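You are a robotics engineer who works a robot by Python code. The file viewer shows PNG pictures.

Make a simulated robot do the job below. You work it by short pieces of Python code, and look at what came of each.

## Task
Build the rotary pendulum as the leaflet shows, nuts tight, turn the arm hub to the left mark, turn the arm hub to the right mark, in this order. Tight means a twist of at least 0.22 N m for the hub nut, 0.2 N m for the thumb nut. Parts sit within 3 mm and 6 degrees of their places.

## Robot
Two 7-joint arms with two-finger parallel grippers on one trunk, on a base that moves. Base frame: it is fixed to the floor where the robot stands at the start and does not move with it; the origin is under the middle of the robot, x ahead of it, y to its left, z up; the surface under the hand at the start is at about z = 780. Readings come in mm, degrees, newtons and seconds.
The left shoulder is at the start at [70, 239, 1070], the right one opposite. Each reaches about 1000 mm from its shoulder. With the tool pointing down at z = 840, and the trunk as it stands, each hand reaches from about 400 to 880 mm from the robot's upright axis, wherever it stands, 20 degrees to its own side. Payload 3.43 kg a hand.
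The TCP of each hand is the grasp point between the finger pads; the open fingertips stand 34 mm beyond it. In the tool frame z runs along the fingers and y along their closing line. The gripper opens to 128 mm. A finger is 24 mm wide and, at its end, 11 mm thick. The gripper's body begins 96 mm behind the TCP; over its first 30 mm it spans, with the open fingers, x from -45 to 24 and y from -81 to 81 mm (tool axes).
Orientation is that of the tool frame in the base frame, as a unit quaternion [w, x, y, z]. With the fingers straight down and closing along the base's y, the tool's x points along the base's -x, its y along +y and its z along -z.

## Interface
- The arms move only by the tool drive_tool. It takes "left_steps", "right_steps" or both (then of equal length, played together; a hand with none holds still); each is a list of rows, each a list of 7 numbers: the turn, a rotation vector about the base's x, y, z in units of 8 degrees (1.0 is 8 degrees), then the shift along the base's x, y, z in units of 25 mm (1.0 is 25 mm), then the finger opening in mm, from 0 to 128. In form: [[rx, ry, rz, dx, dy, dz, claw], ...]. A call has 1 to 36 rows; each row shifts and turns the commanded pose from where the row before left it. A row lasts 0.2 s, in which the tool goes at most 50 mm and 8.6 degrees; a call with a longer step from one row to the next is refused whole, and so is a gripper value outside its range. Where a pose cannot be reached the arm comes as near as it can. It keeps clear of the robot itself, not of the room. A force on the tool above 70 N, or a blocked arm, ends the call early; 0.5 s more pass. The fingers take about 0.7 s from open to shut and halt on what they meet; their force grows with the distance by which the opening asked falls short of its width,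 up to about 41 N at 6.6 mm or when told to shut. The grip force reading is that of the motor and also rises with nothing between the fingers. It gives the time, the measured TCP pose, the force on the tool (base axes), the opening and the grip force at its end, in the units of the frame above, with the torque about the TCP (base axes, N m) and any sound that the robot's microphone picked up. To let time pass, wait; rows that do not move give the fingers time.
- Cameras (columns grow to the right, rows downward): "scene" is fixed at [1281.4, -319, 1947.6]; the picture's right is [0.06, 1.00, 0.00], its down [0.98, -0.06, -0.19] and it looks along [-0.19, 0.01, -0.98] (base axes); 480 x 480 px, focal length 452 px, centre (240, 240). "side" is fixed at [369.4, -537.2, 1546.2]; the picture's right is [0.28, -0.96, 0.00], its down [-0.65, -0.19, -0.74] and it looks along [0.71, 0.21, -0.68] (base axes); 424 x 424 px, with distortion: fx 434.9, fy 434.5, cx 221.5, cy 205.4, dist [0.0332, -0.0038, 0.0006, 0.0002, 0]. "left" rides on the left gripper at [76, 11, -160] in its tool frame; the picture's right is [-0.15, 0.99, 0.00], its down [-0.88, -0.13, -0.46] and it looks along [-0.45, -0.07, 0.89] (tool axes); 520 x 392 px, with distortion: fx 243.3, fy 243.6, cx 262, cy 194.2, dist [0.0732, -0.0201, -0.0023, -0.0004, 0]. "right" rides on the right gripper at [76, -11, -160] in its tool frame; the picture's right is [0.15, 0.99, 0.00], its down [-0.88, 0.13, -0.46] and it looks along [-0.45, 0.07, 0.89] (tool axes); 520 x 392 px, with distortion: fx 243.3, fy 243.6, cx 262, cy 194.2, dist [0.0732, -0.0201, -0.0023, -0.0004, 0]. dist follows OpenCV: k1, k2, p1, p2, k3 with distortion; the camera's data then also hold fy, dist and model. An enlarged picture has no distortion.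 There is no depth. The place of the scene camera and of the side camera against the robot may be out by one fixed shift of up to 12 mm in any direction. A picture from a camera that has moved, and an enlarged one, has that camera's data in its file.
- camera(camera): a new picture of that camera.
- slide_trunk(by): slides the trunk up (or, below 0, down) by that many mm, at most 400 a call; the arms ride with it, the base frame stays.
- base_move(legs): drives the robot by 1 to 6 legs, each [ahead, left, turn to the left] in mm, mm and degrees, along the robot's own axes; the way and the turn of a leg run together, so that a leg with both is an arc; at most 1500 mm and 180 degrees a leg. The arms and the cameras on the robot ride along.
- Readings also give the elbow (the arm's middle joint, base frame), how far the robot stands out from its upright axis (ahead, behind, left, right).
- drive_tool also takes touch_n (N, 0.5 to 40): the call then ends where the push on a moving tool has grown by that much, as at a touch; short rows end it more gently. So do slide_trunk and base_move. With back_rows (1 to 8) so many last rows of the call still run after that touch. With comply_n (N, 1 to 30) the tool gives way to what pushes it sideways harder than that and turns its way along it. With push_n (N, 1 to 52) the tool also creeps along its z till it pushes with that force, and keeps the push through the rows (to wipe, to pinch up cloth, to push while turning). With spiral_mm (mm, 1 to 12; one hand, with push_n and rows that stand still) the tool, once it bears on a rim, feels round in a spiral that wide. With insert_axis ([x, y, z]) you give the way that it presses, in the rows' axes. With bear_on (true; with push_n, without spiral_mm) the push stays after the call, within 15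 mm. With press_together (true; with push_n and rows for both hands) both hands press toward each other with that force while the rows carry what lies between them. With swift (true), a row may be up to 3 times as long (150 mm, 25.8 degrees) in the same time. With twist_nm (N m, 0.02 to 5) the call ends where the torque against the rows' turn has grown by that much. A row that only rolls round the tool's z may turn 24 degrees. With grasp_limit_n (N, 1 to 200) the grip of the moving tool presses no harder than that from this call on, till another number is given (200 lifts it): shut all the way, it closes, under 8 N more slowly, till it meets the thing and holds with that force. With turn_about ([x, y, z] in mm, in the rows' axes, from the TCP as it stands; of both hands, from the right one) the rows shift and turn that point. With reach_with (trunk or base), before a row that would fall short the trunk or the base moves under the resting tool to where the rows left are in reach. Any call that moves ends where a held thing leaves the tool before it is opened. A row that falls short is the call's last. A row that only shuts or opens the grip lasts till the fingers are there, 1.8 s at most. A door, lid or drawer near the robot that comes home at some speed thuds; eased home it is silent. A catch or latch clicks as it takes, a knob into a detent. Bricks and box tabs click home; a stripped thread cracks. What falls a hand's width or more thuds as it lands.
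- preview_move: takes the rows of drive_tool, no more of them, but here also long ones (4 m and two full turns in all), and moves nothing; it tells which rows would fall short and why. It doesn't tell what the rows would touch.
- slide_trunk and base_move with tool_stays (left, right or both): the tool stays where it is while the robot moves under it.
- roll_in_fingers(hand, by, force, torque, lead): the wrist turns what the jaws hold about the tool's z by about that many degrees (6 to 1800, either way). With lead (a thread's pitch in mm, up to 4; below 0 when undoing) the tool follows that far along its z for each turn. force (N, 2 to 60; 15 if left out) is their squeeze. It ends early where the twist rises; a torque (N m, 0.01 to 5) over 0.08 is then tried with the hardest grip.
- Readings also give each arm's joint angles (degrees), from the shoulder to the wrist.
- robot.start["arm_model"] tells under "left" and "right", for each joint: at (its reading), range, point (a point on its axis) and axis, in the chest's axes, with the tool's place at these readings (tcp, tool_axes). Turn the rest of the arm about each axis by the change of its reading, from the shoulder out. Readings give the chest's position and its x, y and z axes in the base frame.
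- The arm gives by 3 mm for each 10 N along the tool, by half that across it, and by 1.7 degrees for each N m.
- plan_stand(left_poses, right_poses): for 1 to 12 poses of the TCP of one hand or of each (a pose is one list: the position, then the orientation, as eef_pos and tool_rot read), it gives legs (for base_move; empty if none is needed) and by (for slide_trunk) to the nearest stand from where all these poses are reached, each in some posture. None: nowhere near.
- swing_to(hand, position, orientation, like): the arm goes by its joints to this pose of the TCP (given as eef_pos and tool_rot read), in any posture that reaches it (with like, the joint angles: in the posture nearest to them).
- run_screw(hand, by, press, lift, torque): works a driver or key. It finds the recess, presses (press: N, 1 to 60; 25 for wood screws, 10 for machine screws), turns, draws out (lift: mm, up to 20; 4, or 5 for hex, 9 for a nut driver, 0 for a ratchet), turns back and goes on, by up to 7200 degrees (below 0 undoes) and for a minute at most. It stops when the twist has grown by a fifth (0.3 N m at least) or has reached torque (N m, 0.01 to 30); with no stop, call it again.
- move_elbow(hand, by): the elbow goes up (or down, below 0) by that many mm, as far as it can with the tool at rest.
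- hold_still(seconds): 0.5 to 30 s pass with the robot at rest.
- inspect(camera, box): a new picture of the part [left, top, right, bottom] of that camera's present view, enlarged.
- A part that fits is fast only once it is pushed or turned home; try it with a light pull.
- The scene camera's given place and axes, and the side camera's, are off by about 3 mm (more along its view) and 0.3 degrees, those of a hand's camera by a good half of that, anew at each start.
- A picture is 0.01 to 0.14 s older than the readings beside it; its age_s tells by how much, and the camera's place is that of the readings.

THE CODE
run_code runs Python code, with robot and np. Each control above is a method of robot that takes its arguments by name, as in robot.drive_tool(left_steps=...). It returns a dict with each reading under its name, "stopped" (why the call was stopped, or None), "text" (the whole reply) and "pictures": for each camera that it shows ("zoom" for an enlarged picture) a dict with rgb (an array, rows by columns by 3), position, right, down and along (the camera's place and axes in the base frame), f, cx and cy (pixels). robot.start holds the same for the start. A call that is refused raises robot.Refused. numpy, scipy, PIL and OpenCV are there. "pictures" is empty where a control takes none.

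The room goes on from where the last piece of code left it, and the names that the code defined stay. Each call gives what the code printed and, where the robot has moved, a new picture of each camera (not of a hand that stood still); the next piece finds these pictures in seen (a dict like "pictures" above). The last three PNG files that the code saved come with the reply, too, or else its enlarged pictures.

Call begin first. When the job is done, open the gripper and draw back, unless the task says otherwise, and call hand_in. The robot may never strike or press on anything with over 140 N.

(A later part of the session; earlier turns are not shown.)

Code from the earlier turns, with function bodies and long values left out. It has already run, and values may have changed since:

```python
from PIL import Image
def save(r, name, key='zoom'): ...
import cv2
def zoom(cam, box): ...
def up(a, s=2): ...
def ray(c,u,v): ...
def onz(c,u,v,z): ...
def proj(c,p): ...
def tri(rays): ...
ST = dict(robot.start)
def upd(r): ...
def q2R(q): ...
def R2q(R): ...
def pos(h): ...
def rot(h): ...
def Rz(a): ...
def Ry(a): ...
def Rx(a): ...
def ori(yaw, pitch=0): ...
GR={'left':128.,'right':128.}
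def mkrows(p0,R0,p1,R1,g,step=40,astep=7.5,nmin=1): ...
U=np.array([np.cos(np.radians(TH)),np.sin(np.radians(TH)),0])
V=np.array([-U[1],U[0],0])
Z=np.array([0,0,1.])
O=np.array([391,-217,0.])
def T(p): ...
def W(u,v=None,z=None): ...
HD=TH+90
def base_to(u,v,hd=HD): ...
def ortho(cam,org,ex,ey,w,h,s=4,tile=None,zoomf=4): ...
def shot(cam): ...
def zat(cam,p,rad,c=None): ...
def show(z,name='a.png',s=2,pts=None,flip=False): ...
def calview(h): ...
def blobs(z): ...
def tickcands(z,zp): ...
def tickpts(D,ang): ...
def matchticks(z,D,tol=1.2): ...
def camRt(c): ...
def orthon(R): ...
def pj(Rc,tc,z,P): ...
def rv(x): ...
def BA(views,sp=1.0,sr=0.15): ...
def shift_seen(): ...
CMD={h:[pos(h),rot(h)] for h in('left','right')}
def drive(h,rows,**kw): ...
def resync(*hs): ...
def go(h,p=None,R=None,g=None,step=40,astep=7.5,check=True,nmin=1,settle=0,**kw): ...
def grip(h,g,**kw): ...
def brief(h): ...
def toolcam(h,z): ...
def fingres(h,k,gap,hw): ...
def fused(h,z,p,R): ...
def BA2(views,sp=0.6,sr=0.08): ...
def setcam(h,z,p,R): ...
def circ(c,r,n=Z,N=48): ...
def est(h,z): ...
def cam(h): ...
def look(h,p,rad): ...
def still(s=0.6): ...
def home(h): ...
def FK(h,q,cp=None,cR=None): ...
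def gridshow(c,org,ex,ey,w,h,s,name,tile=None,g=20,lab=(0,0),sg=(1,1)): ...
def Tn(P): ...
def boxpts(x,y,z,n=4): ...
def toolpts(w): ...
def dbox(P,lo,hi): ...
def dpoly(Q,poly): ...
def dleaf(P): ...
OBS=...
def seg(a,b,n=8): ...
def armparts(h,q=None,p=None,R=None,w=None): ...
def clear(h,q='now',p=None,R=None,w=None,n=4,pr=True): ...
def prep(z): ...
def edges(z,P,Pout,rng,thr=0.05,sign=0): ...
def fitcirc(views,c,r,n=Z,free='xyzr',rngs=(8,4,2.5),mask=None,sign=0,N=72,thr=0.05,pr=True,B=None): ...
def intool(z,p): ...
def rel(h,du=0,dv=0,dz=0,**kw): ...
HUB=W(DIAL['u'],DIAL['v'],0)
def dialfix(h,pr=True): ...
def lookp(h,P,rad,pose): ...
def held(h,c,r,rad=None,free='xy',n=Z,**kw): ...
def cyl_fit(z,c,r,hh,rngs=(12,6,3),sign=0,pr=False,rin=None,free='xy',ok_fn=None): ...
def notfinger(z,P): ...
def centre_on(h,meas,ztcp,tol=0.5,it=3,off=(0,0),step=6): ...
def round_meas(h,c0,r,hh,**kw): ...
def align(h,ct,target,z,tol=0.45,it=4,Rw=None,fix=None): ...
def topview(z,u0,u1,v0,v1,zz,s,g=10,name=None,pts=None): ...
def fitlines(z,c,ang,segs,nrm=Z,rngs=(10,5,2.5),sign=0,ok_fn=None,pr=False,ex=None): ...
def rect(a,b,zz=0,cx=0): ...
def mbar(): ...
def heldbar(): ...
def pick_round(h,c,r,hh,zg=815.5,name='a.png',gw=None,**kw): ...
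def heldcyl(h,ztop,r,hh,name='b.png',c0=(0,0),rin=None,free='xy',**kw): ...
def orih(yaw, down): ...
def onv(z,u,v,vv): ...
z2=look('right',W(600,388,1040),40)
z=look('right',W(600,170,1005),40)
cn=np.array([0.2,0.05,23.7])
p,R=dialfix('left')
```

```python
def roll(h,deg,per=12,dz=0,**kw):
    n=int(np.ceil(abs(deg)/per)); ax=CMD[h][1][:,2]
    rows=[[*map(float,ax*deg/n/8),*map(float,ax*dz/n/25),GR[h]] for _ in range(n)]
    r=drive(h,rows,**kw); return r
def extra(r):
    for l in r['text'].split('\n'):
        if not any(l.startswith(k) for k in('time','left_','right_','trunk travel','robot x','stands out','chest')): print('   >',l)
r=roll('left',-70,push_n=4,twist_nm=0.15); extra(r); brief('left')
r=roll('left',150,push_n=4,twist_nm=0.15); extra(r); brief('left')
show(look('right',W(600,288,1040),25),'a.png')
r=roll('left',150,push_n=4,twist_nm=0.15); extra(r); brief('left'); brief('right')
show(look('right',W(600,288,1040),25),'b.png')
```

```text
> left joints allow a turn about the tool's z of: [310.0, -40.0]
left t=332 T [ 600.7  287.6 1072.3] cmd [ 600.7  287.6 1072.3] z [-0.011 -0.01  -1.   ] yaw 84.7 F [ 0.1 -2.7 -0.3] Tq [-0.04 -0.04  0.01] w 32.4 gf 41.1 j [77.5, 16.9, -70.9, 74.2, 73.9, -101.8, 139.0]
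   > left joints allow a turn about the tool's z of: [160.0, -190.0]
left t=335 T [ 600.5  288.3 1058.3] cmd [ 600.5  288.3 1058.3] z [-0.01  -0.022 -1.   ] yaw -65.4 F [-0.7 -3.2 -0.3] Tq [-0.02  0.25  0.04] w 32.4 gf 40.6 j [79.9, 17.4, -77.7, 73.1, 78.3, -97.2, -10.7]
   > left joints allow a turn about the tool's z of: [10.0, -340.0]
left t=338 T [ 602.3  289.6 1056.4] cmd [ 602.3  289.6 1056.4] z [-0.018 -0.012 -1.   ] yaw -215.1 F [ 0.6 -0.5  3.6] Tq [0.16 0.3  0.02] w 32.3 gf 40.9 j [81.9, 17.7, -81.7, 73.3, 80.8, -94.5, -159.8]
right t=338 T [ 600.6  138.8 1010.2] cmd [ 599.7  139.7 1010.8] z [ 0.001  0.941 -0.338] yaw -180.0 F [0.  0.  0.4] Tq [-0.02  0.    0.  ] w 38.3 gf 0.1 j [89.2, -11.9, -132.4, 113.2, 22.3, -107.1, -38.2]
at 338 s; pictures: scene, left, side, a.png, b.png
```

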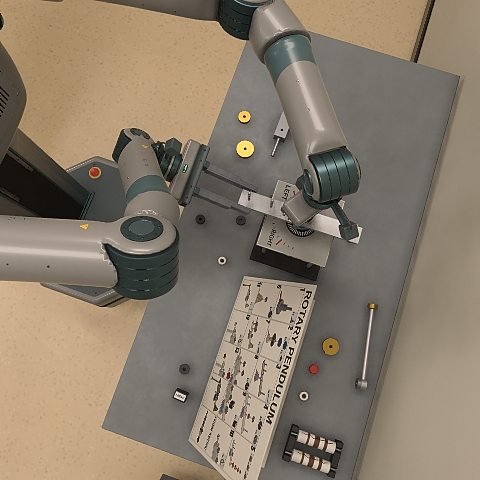

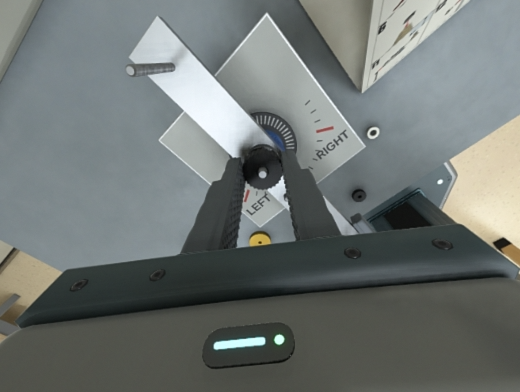

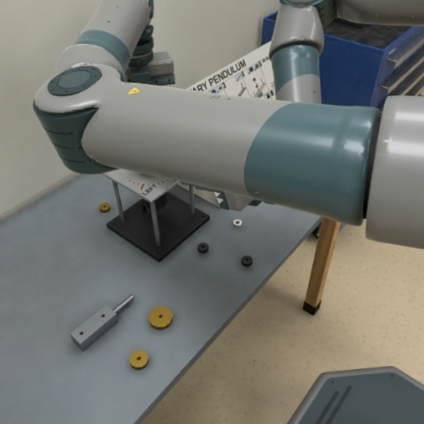

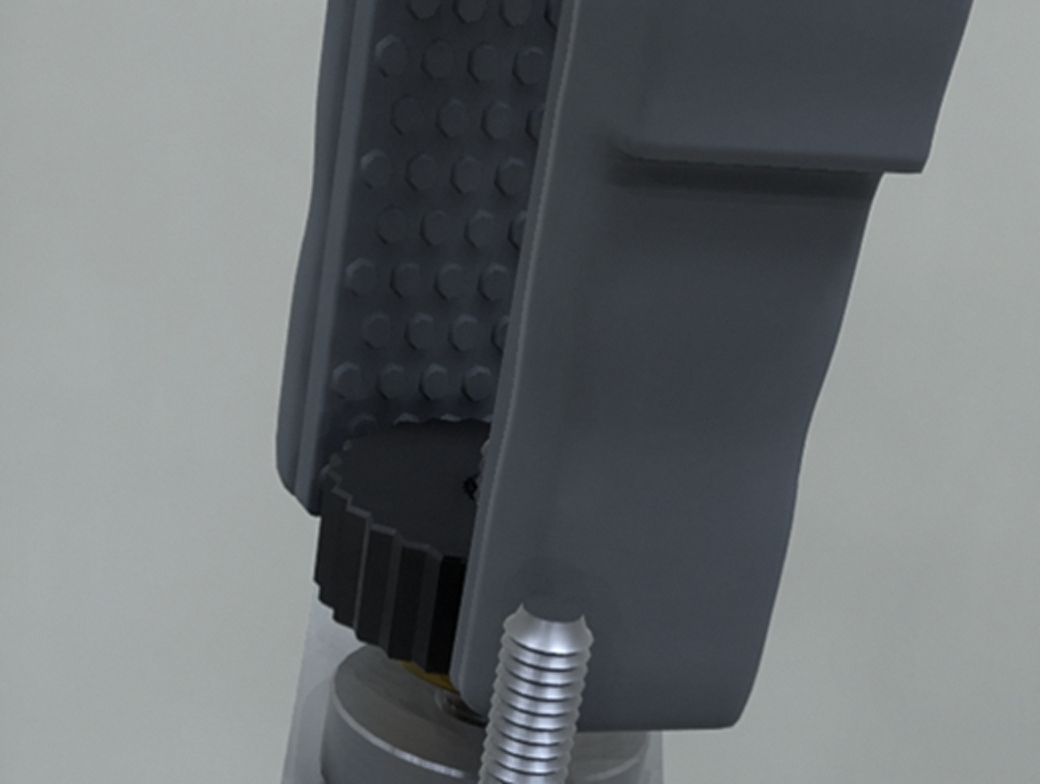

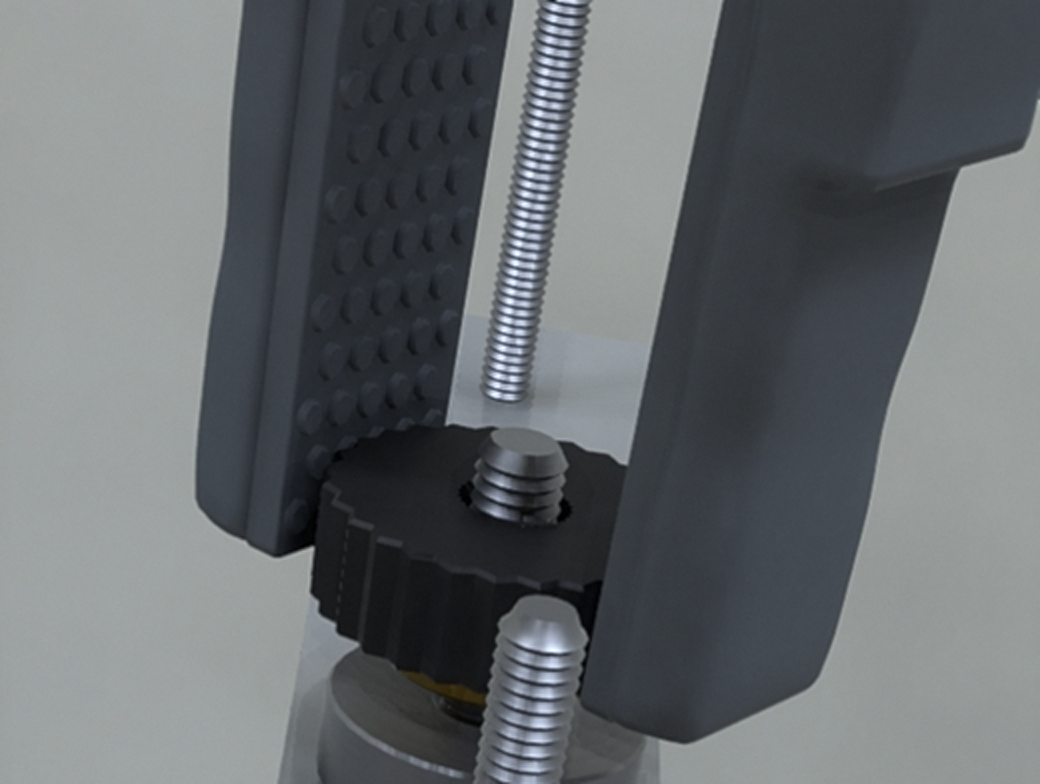

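```python
def frontview(z,u0,u1,z0,z1,vv,s,g=5,name=None):
    X,Y=np.meshgrid(u0+(np.arange(int((u1-u0)*s))+.5)/s,z1-(np.arange(int((z1-z0)*s))+.5)/s)
    P=O+X[...,None]*U+vv*V+Y[...,None]*Z
    uv=proj(z,P.reshape(-1,3)).reshape(*X.shape,2).astype(np.float32)-0.5
    im=cv2.remap(z['rgb'],uv[...,0],uv[...,1],cv2.INTER_CUBIC); im=(255*(im/255.)**0.7).astype(np.uint8); ov=im.copy()
    for x in np.arange(np.ceil(u0/g)*g,u1,g): cv2.line(ov,(int((x-u0)*s),0),(int((x-u0)*s),im.shape[0]),(255,255,0),1); cv2.putText(im,'%g'%x,(int((x-u0)*s)+2,12),0,0.4,(255,0,0),1)
    for y in np.arange(np.ceil(z0/g)*g,z1,g): cv2.line(ov,(0,int((z1-y)*s)),(im.shape[1],int((z1-y)*s)),(255,255,0),1); cv2.putText(im,'%g'%y,(2,int((z1-y)*s)-2),0,0.4,(255,0,0),1)
    im=cv2.addWeighted(im,0.8,ov,0.2,0)
    if name: Image.fromarray(im).save(name)
    return im
PR=est('right',shot('right'))
def nutview(): return frontview(lookp('right',W(600,288,1025),24,PR),578,622,1003,1043,287.7,12)
grip('left',46)
go('left',HUB+[0,0,1057],ori(HD-215)); go('left',None,ori(HD-100)); go('left',None,ori(HD),settle=2); still()
p,R=align('left',np.array([0,0,24.]),HUB,1056.5,tol=0.4); brief('left')
IM=[nutview()]; Image.fromarray(IM[0]).save('a.png')
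show(look('left',HUB+[0,0,1032],24),'b.png')
```

```text
err [1.52 0.25] z 1055.6
  err [ 0.5  -0.26] z 1055.8
  err [-0.2  -0.02] z 1055.6
left t=350 T [ 601.   286.8 1056.6] cmd [ 601.5  287.2 1056.6] z [-0.007  0.    -1.   ] yaw -0.3 F [0.6 0.1 0.6] Tq [-0.04 -0.04  0.02] w 46.3 gf 0.1 j [74.0, 16.3, -66.8, 74.9, 69.3, -103.2, 53.2]
at 350 s; pictures: scene, left, side, a.png, b.png
```

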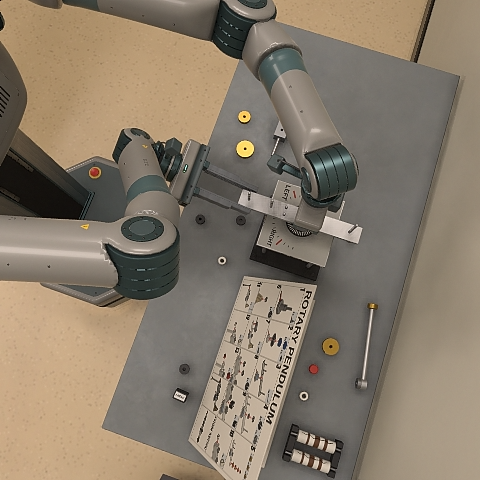

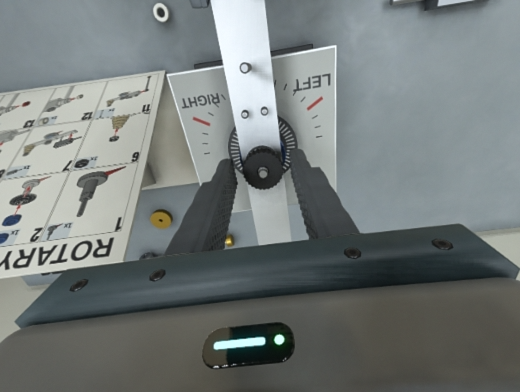

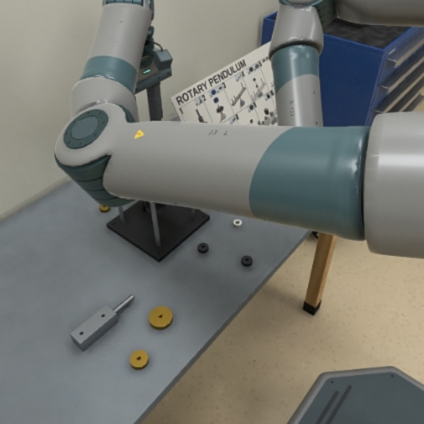

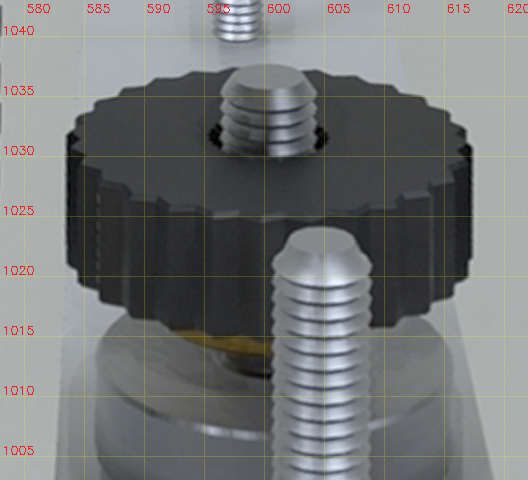

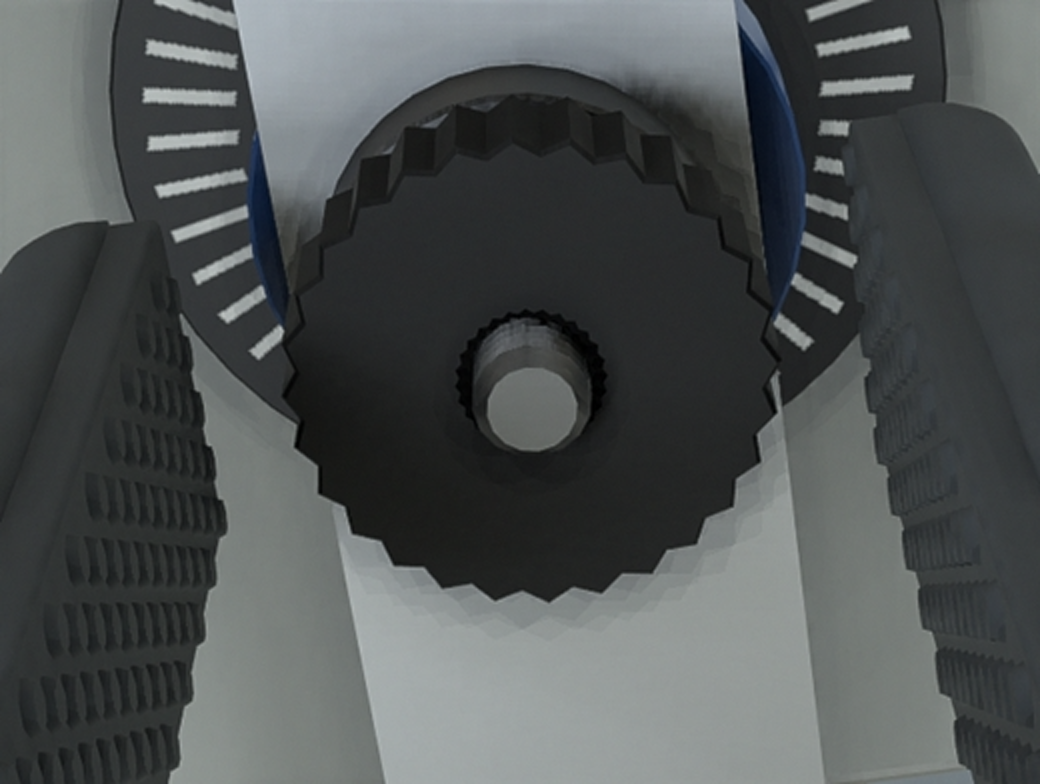

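```python
r=upd(robot.roll_in_fingers(hand='left',by=360,force=15,lead=1.25)); extra(r); print(r['stopped']); resync('left'); GR['left']=ST['left_gripper_width']; brief('left'); brief('right')
IM.append(nutview()); Image.fromarray(np.hstack(IM)).save('a.png')
```

```text
> fingers rolled: 360.0
   > strokes: 3
None
left t=370 T [ 599.5  288.  1055.2] cmd [ 599.5  288.  1055.2] z [-0.004  0.005 -1.   ] yaw -180.1 F [ 0.1 -0.1 -0.5] Tq [ 0.01  0.01 -0.01] w 50.7 gf 0.0 j [75.3, 17.2, -70.0, 75.2, 71.5, -100.8, -125.8]
right t=370 T [ 600.3  139.  1010. ] cmd [ 599.7  139.7 1010.8] z [ 0.001  0.941 -0.338] yaw -180.0 F [0.5 0.2 0.3] Tq [ 0.01 -0.01  0.02] w 38.3 gf 0.1 j [89.2, -11.9, -132.3, 113.3, 22.3, -107.1, -38.2]
at 370 s; pictures: scene, left, side, a.png
```

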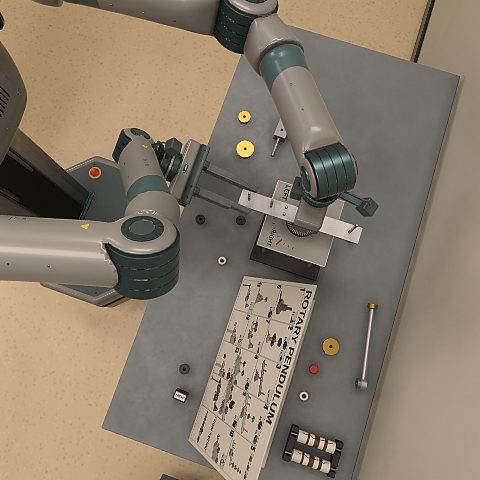

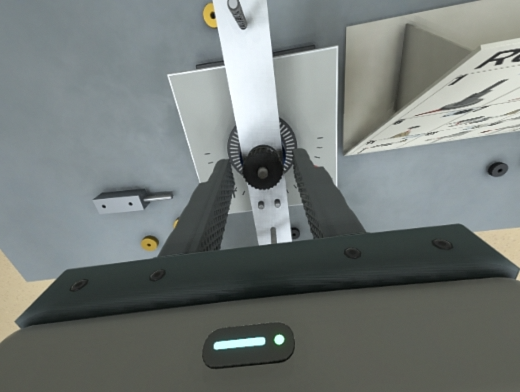

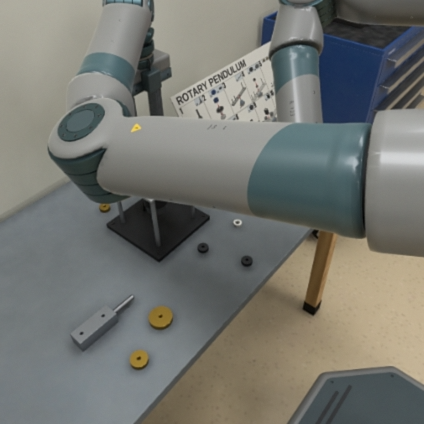

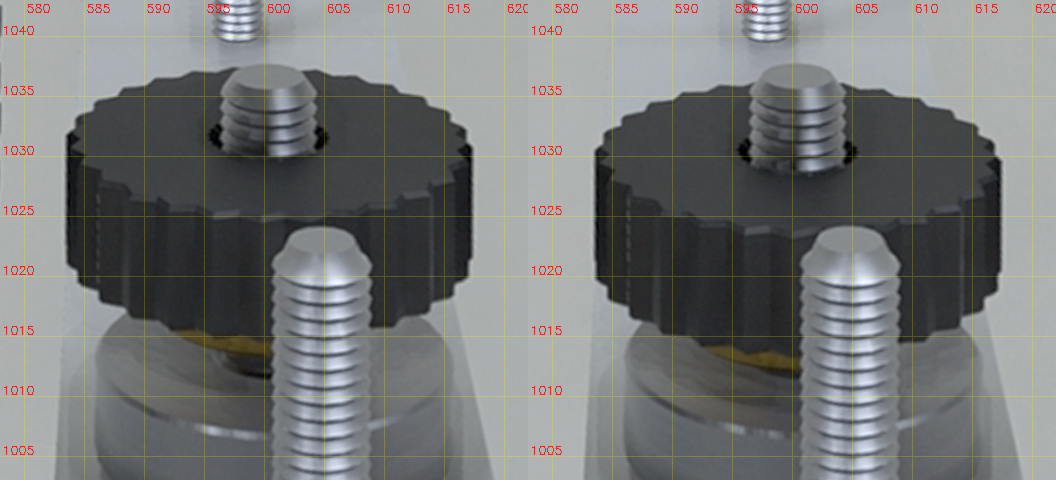

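```python
r=upd(robot.roll_in_fingers(hand='left',by=1440,force=15,lead=1.25,torque=0.3)); extra(r); print(r['stopped']); resync('left'); GR['left']=ST['left_gripper_width']; brief('left'); brief('right')
IM.append(nutview()); Image.fromarray(np.hstack(IM)).save('a.png')
```

```text
> fingers rolled: 920.0
   > strokes: 6
None
left t=432 T [ 599.9  287.4 1050.9] cmd [ 599.9  287.4 1050.9] z [ 0.005  0.009 -1.   ] yaw -199.9 F [-0.2  0.1  0.1] Tq [-0.   -0.02  0.  ] w 51.0 gf 0.1 j [73.9, 17.1, -67.8, 75.5, 70.0, -101.6, -146.1]
right t=432 T [ 600.3  139.  1010. ] cmd [ 599.7  139.7 1010.8] z [ 0.001  0.941 -0.338] yaw -180.0 F [-0.1 -0.6 -0.6] Tq [ 0.02 -0.04 -0.01] w 38.3 gf 0.1 j [89.2, -11.9, -132.3, 113.3, 22.3, -107.1, -38.2]
at 432 s; pictures: scene, left, side, a.png
```

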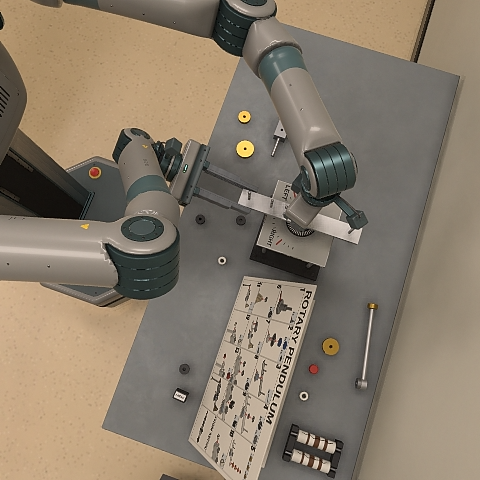

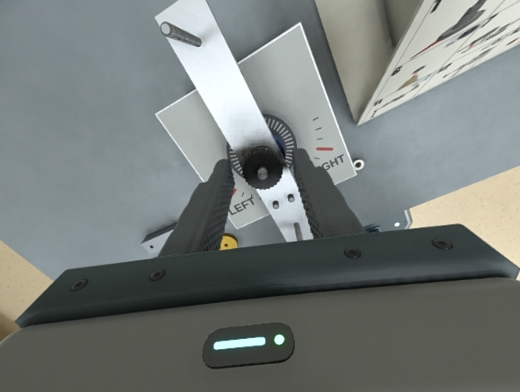

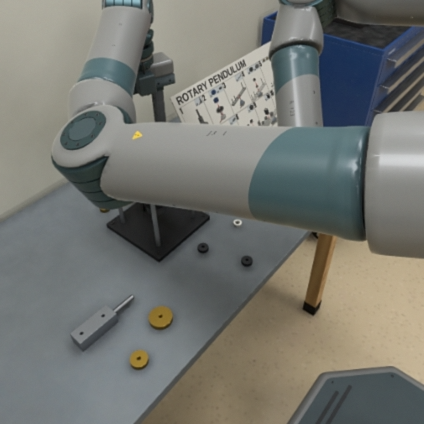

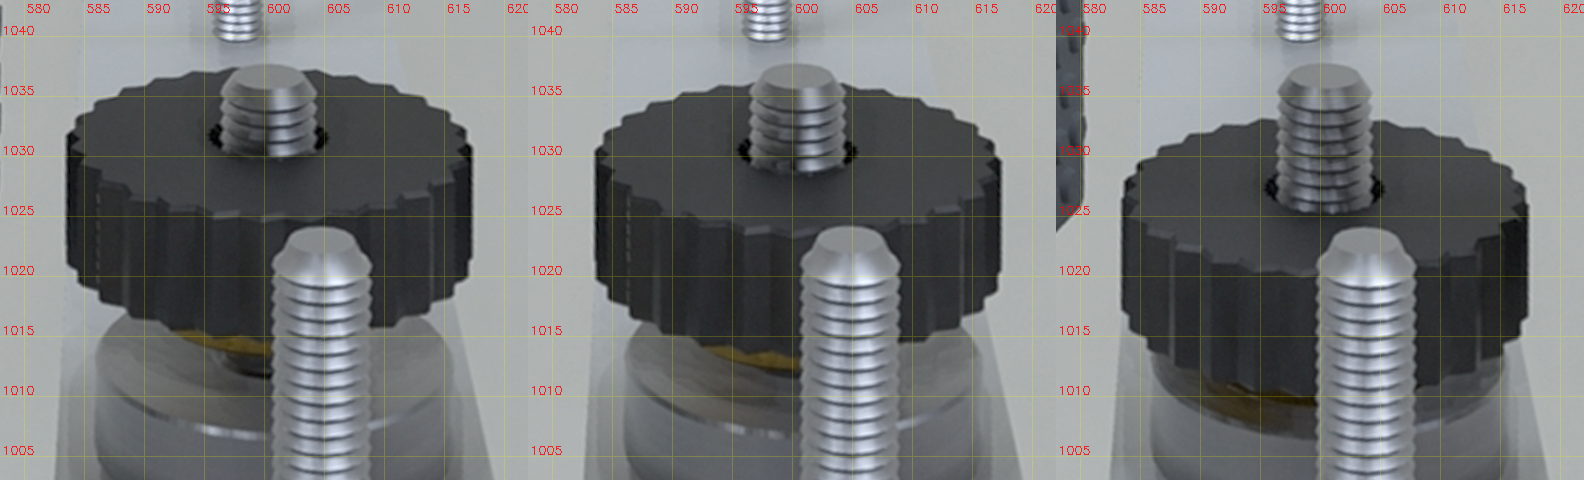

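```python
print([k for k in r if not k.startswith(('left','right'))]); print(r['text'][-300:])
r=upd(robot.roll_in_fingers(hand='left',by=360,force=15,lead=1.25,torque=0.3)); extra(r); print(r['stopped']); resync('left'); GR['left']=ST['left_gripper_width']; brief('left'); brief('right')
IM.append(nutview()); Image.fromarray(np.hstack(IM[-2:])).save('a.png')
```

```text
['stopped', 'text', 'time', 'trunk travel left (down, up)', 'robot x, y, heading', 'stands out', 'chest position', 'chest axes', 'fingers rolled', 'strokes', 'pictures']
307.0]
trunk travel left (down, up): [-815.0, 125.0]
robot x, y, heading: [864.1, -859.0, 67.0]
stands out: [798.0, 299.0, 422.0, 309.0]
chest position: [865.5, -856.4, 1335.0]
chest axes: [[0.3856, 0.9227, -0.0046], [-0.9227, 0.3856, -0.0009], [0.0009, 0.0046, 1.0]]
fingers rolled: 920.0
strokes: 6
   > fingers rolled: 181.0
   > strokes: 5
   > stopped: the twist at the wrist rose to the torque asked for
the twist at the wrist rose to the torque asked for
left t=475 T [ 602.   286.4 1050.1] cmd [ 602.   286.4 1050.1] z [ 0.012  0.007 -1.   ] yaw -37.1 F [-0.1 -0.8  0.3] Tq [ 0.01  0.01 -0.02] w 50.4 gf 0.0 j [62.8, 10.3, -45.3, 75.8, 50.1, -115.1, 8.5]
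right t=475 T [ 600.4  139.  1010.1] cmd [ 599.7  139.7 1010.8] z [ 0.001  0.941 -0.338] yaw -180.0 F [0.2 0.1 0.4] Tq [ 0.01 -0.02  0.01] w 38.3 gf 0.0 j [89.2, -11.9, -132.3, 113.3, 22.3, -107.1, -38.2]
at 475 s; pictures: scene, left, side, a.png
```

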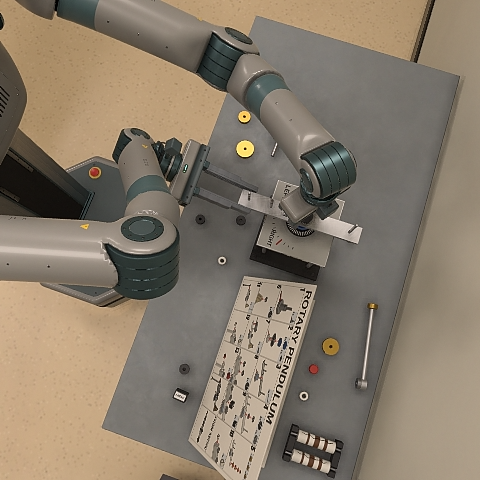

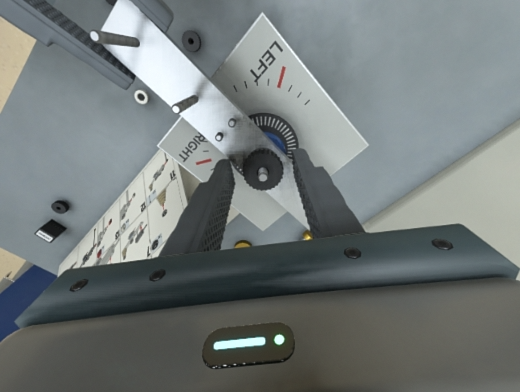

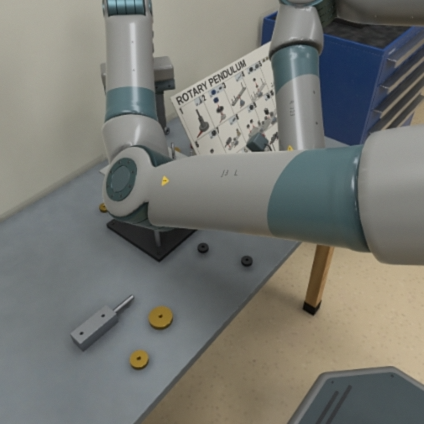

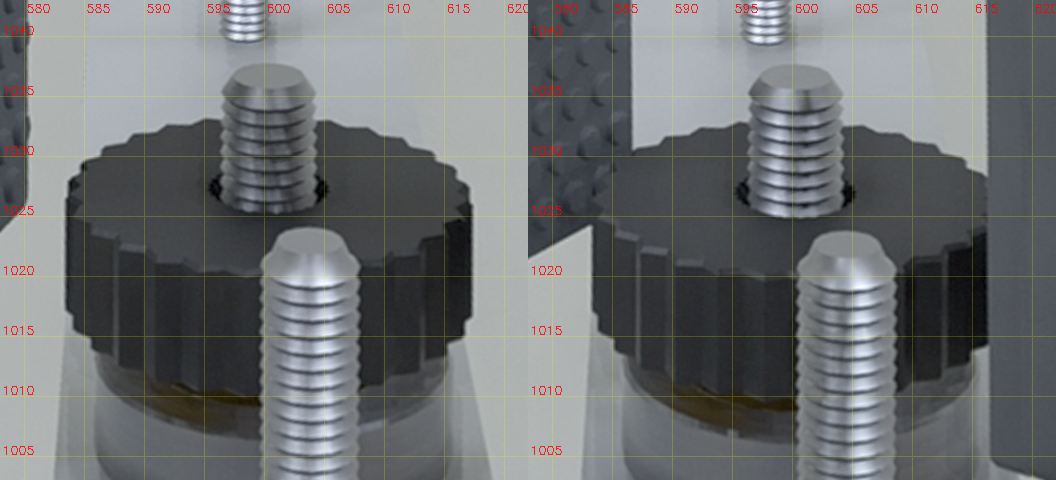

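```python
def meanT(h,n=4):
    Ts=[];Fs=[];Fo=[]; o='right' if h=='left' else 'left'
    for i in range(n):
        r=still(0.5); Ts.append(r[h+'_torque']); Fs.append(r[h+'_wrist_force']); Fo.append(r[o+'_wrist_force'])
    B=np.stack([U,V,Z]); return B@np.mean(Ts,0),B@np.mean(Fs,0),B@np.mean(Fo,0)
def check_tight(h,goal=0.29,per=0.6,maxn=25):
    t0,f0,o0=meanT(h); grip(h,0); t,f,o=meanT(h); print('gripped',(t-t0).round(3),(f-f0).round(1),ST[h+'_gripper_width'])
    for i in range(maxn):
        p,R=CMD[h]; drive(h,[[0,0,-per/8,0,0,0,0]]); CMD[h]=[p,Rz(-per)@R]
        t,f,o=meanT(h,3); print('%.1f deg  twist %.3f  F'%((i+1)*per,t[2]-t0[2]),(f-f0).round(1),'other F',(o-o0).round(1),'yaw %.1f'%(np.degrees(np.arctan2(-rot(h)[0,1],rot(h)[1,1]))-HD))
        if t[2]-t0[2]>=goal: break
go('left',HUB+[0,0,1051],ori(HD),settle=2); still()
p,R=align('left',np.array([0,0,24.]),HUB,1051,tol=0.4)
check_tight('left',maxn=10)
```

```text
err [ 1.5  -1.32] z 1050.8
  err [0.32 0.22] z 1051.5
gripped [-0.023  0.05   0.012] [-1.6 -2.4  0.1] 32.2
0.6 deg  twist 0.097  F [-0.4  3.   0.8] other F [ 0.8  0.2 -0. ] yaw -0.7
1.2 deg  twist 0.080  F [-1.1 -1.7  0.2] other F [ 0.4 -0.3  0.2] yaw -1.1
1.8 deg  twist 0.083  F [-1.9 -1.6 -1. ] other F [ 0.2 -0.1  0.5] yaw -2.0
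2.4 deg  twist 0.133  F [-2.6 -1.5  2.2] other F [0.3 0.2 0.5] yaw -2.2
3.0 deg  twist 0.130  F [-2.  -2.2  0.3] other F [-0.1 -0.3  0. ] yaw -3.1
3.6 deg  twist 0.130  F [ 0.2 -0.9  0. ] other F [-0.6  0.  -0.2] yaw -3.2
4.2 deg  twist 0.393  F [-1.7  1.   1.5] other F [0.2 0.2 0.7] yaw -3.7
at 498 s; pictures: scene, left, side, 788_zoom.png, 792_zoom.png
```

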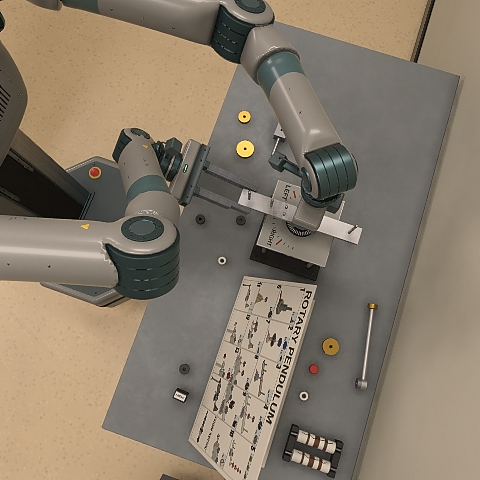

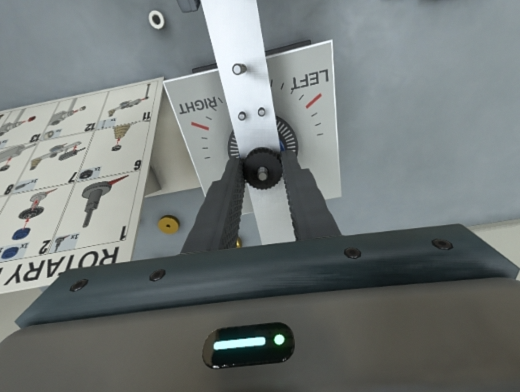

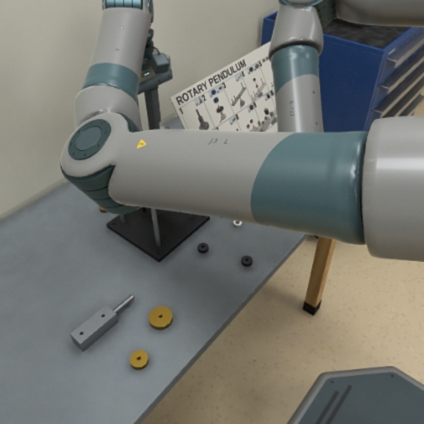

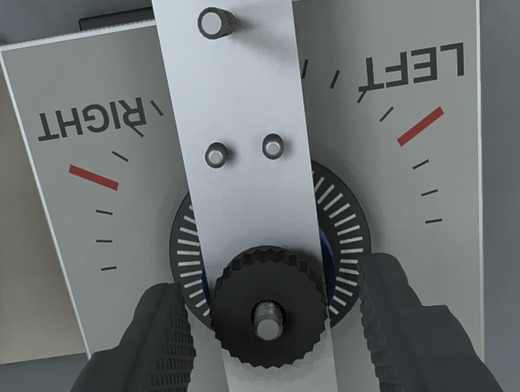

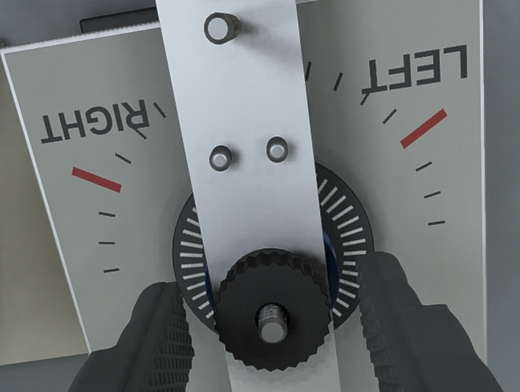

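```python
print(meanT('left',4))
A1=look('left',HUB+[0,0,1020],45); 
A2=nutview()
grip('left',46); print(meanT('left',3))
A3=look('left',HUB+[0,0,1020],45)
Image.fromarray(np.hstack([IM[-1],A2,nutview()])).save('a.png')
Image.fromarray(np.hstack([topview(A,570,630,240,315,1027,10) for A in(A1,A3)])).save('b.png')
show(look('right',W(600,170,1005),40),'c.png')
```

```text
(array([ 0.004, -0.176,  0.373]), array([-3.043,  1.247,  1.725]), array([0.214, 0.006, 0.3  ]))
(array([0.003, 0.001, 0.003]), array([-0.31 ,  0.054, -0.4  ]), array([0.154, 0.063, 0.367]))
at 502 s; pictures: scene, left, side, a.png, b.png, c.png
```

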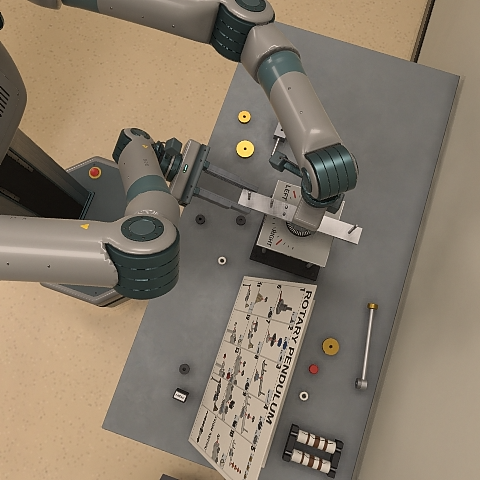

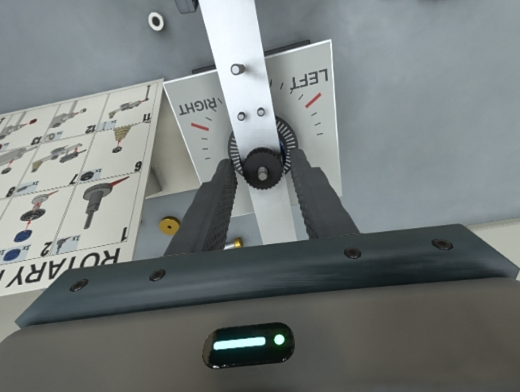

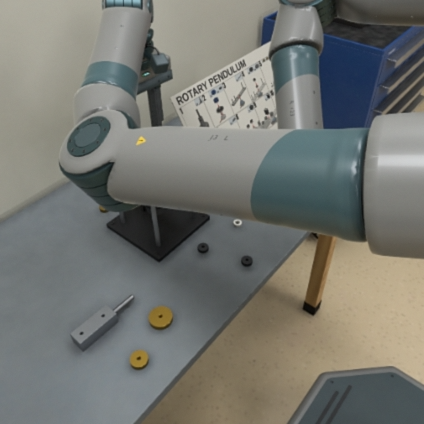

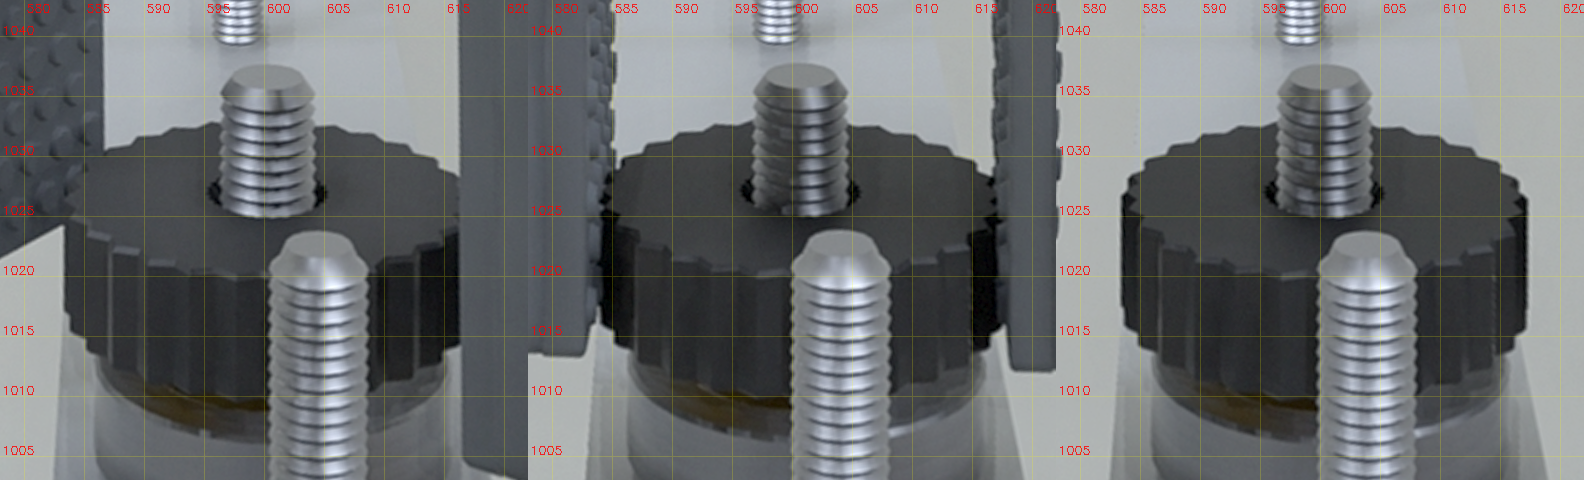

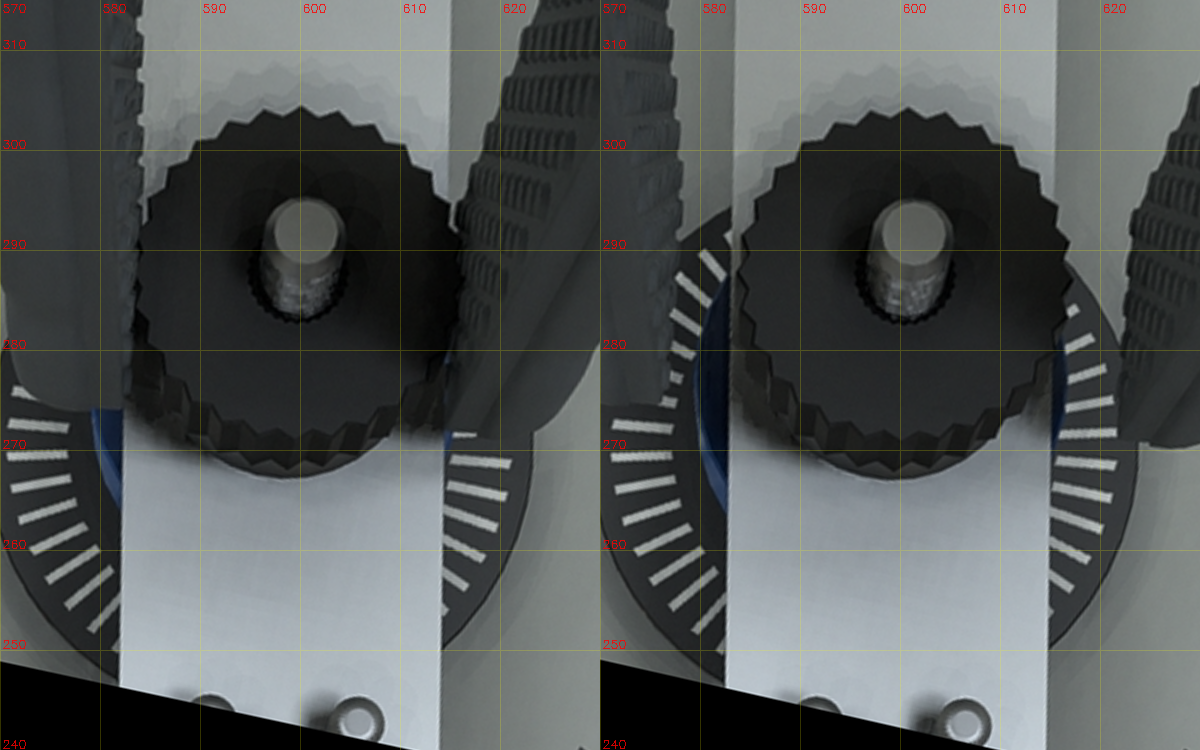

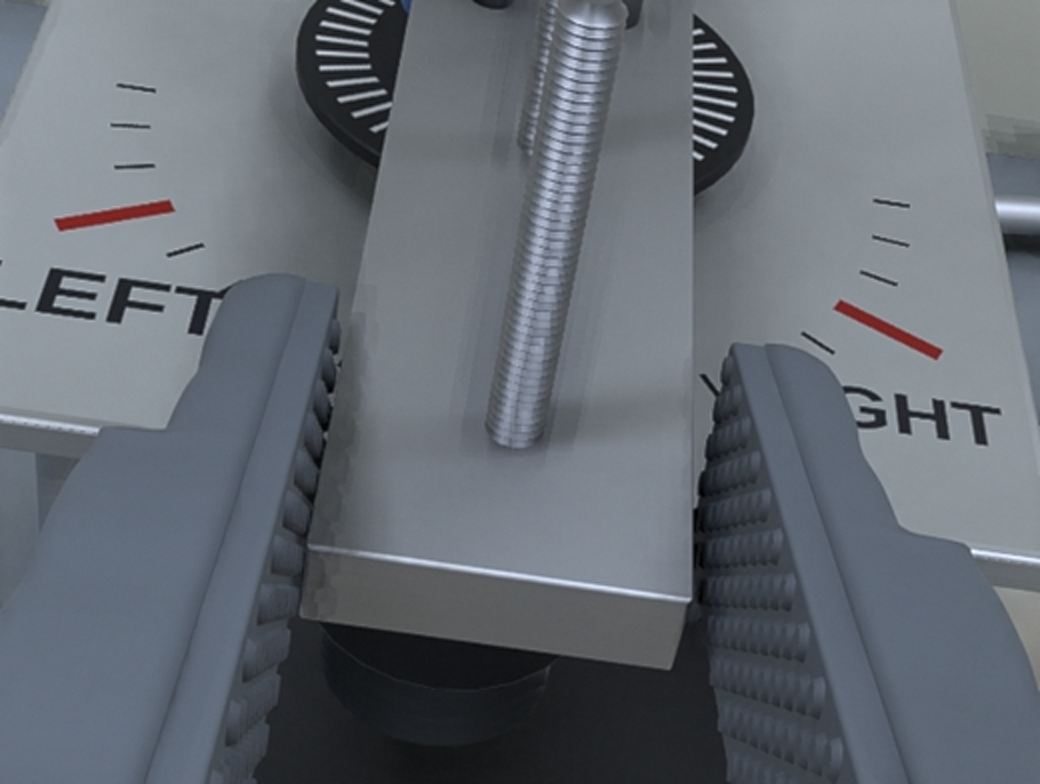

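```python
p,R=align('left',np.array([0,0,24.]),HUB,1051,tol=0.4)
check_tight('left',goal=0.28,per=0.5,maxn=10)
A1=look('left',HUB+[0,0,1020],45); grip('left',46); still()
A4=look('left',HUB+[0,0,1020],45)
Image.fromarray(np.hstack([topview(A,575,625,260,312,1027,10) for A in(A3,A1,A4)])).save('b.png')
```

```text
err [0.18 0.12] z 1051.2
gripped [0.112 0.056 0.022] [0.2 1.9 0.9] 32.1
0.5 deg  twist 0.216  F [-1.9  1.   1. ] other F [-0.1  0.1  0.6] yaw -4.5
1.0 deg  twist 0.466  F [0.1 2.3 1.4] other F [-0.8  0.1 -0.6] yaw -4.6
at 512 s; pictures: scene, side, b.png
```

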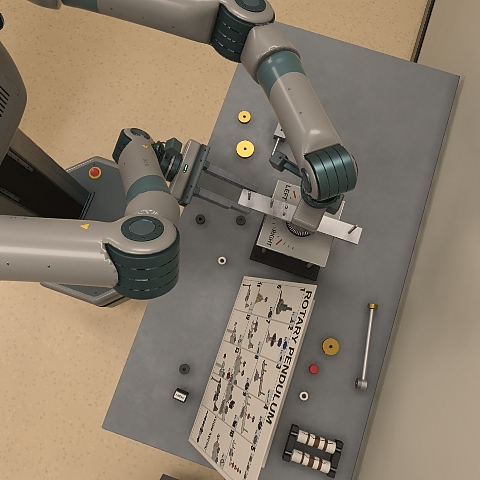

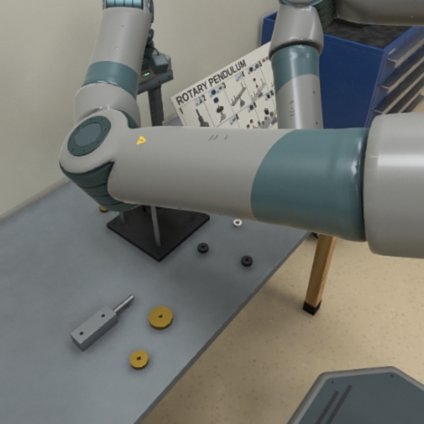

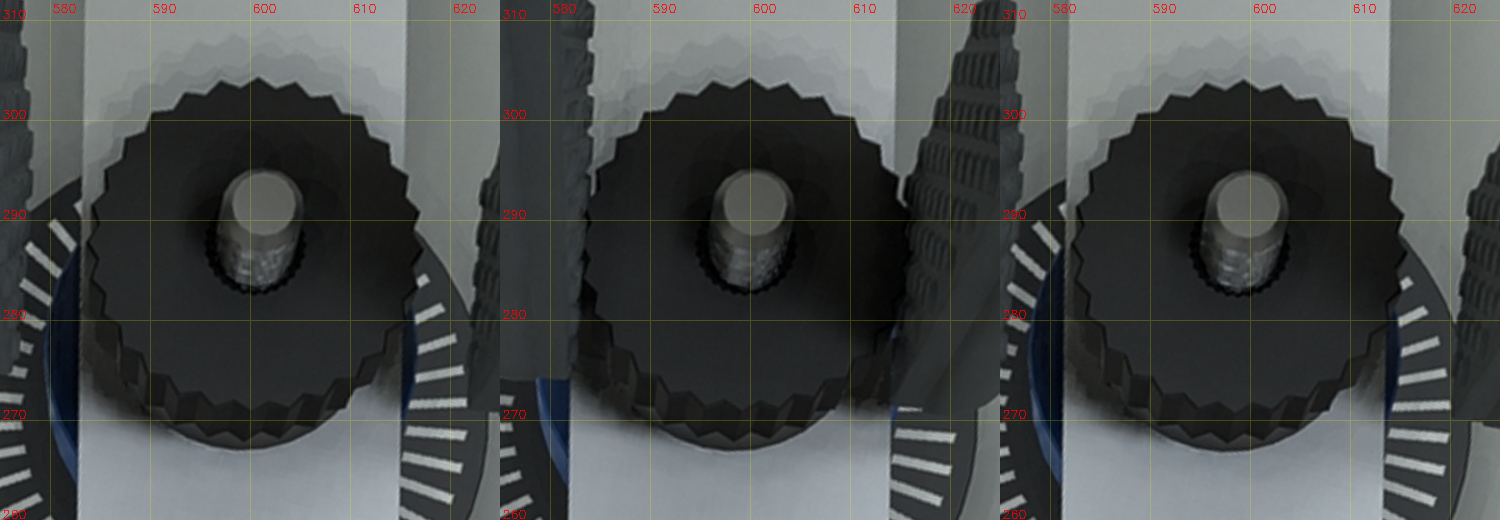

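```python
rel('left',0,0,100,step=20); go('left',W(400,100,1160),ori(HD))
grip('right',60); go('right',W(600,75,1032),orih(HD,20),step=15)
go('right',W(720,70,1090),orih(HD,50)); go('right',W(850,50,1170),ori(HD+179)); go('right',W(880,30,1180),ori(HD+90)); brief('right')
OBS['bar']=lambda P:np.minimum.reduce([dbox(P,(580,140,994),(621,415,1006)),dbox(P,(595,157,994),(606,218,1055)),dbox(P,(595,382,994),(606,393,1068)),dbox(P,(583,270,960),(618,305,1030))])
base_to(650,-205); r=upd(robot.slide_trunk(by=40)); resync(); brief('left'); brief('right'); clear('left'); clear('right'); print(T(ST['chest position']))
go('left',W(409,110,930),ori(HD),g=66,settle=2); still(); clear('left'); brief('left')
VA=look('left',W(409,93,792),34); VA3=look('left',W(320,62,792),28)
go('left',W(380,50,880),ori(HD),settle=2); still(); clear('left'); brief('left')
VB=look('left',W(409,93,792),34); VB3=look('left',W(320,62,792),28)
c1,r1=fitcirc([VA,VB],W(408.5,91.5,792),23.8,rngs=(16,8,3)); c3,r3=fitcirc([VA3,VB3],W(320,61,792),17,rngs=(16,8,3))
show(VB,'a.png',pts=[circ(c1,r1)]);show(VB3,'b.png',pts=[circ(c3,r3)])
```

```text
right t=526 T [ 880.3   29.5 1180.6] cmd [ 880.1   29.9 1180.2] z [ 0.    -0.002 -1.   ] yaw 90.0 F [0.4 0.1 1.3] Tq [-0.02  0.   -0.01] w 60.0 gf 0.1 j [127.6, 41.3, -120.7, 130.3, 109.4, -70.0, -12.6]
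base [ 651.66  -204.883    0.   ] 67.5 None
left t=530 T [ 367.   313.  1198.9] cmd [ 367.   313.  1198.9] z [ 0.003  0.001 -1.   ] yaw -0.2 F [-0.4  0.3 -0.4] Tq [-0.03 -0.    0.01] w 46.2 gf 0.0 j [85.5, 54.4, -72.3, 119.5, 94.6, -103.3, 65.6]
right t=530 T [ 847.7  244.8 1222.2] cmd [ 847.7  244.8 1222.2] z [ 0.    -0.002 -1.   ] yaw 90.1 F [-0.   0.1  0.3] Tq [-0.01 -0.02  0.01] w 60.0 gf 0.1 j [127.6, 41.3, -120.7, 130.3, 109.3, -70.1, -12.6]
left clear [(225, 'wrist', 'wall'), (227, 'fing', 'bar'), (234, 'fing', 'shaft'), (248, 'fore', 'wall')]
right clear [(163, 'fing', 'leaf'), (250, 'body', 'leaf'), (276, 'fing', 'bar'), (277, 'box', 'leaf')]
[ 648.595 -201.055 1368.1  ]
left clear [(92, 'body', 'bar'), (98, 'body', 'stand'), (106, 'fing', 'stand'), (125, 'fing', 'bar')]
left t=533 T [405.6 108.5 932.4] cmd [408.2 109.6 930.6] z [ 0.001  0.002 -1.   ] yaw -0.1 F [-0.7  0.5  0.4] Tq [ 0.01 -0.01 -0.01] w 66.3 gf 0.1 j [51.0, 57.0, -90.8, 144.1, 50.2, -87.9, 88.5]
left clear [(86, 'fing', 'table'), (136, 'body', 'bar'), (145, 'body', 'stand'), (164, 'box', 'stand')]
left t=535 T [379.   49.1 880.6] cmd [379.8  49.9 880.1] z [ 0.001  0.002 -1.   ] yaw -0.1 F [ 0.5 -0.5  0.6] Tq [-0.01 -0.03  0.01] w 66.3 gf 0.0 j [41.7, 61.6, -97.3, 144.2, 35.5, -81.9, 88.8]
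circle [407.36  92.15 789.24] d=47.57 inl 73/144 rms 0.27
circle [317.88  60.3  788.4 ] d=33.87 inl 58/144 rms 0.36
at 535 s; pictures: scene, right, left, side, a.png, b.png
```

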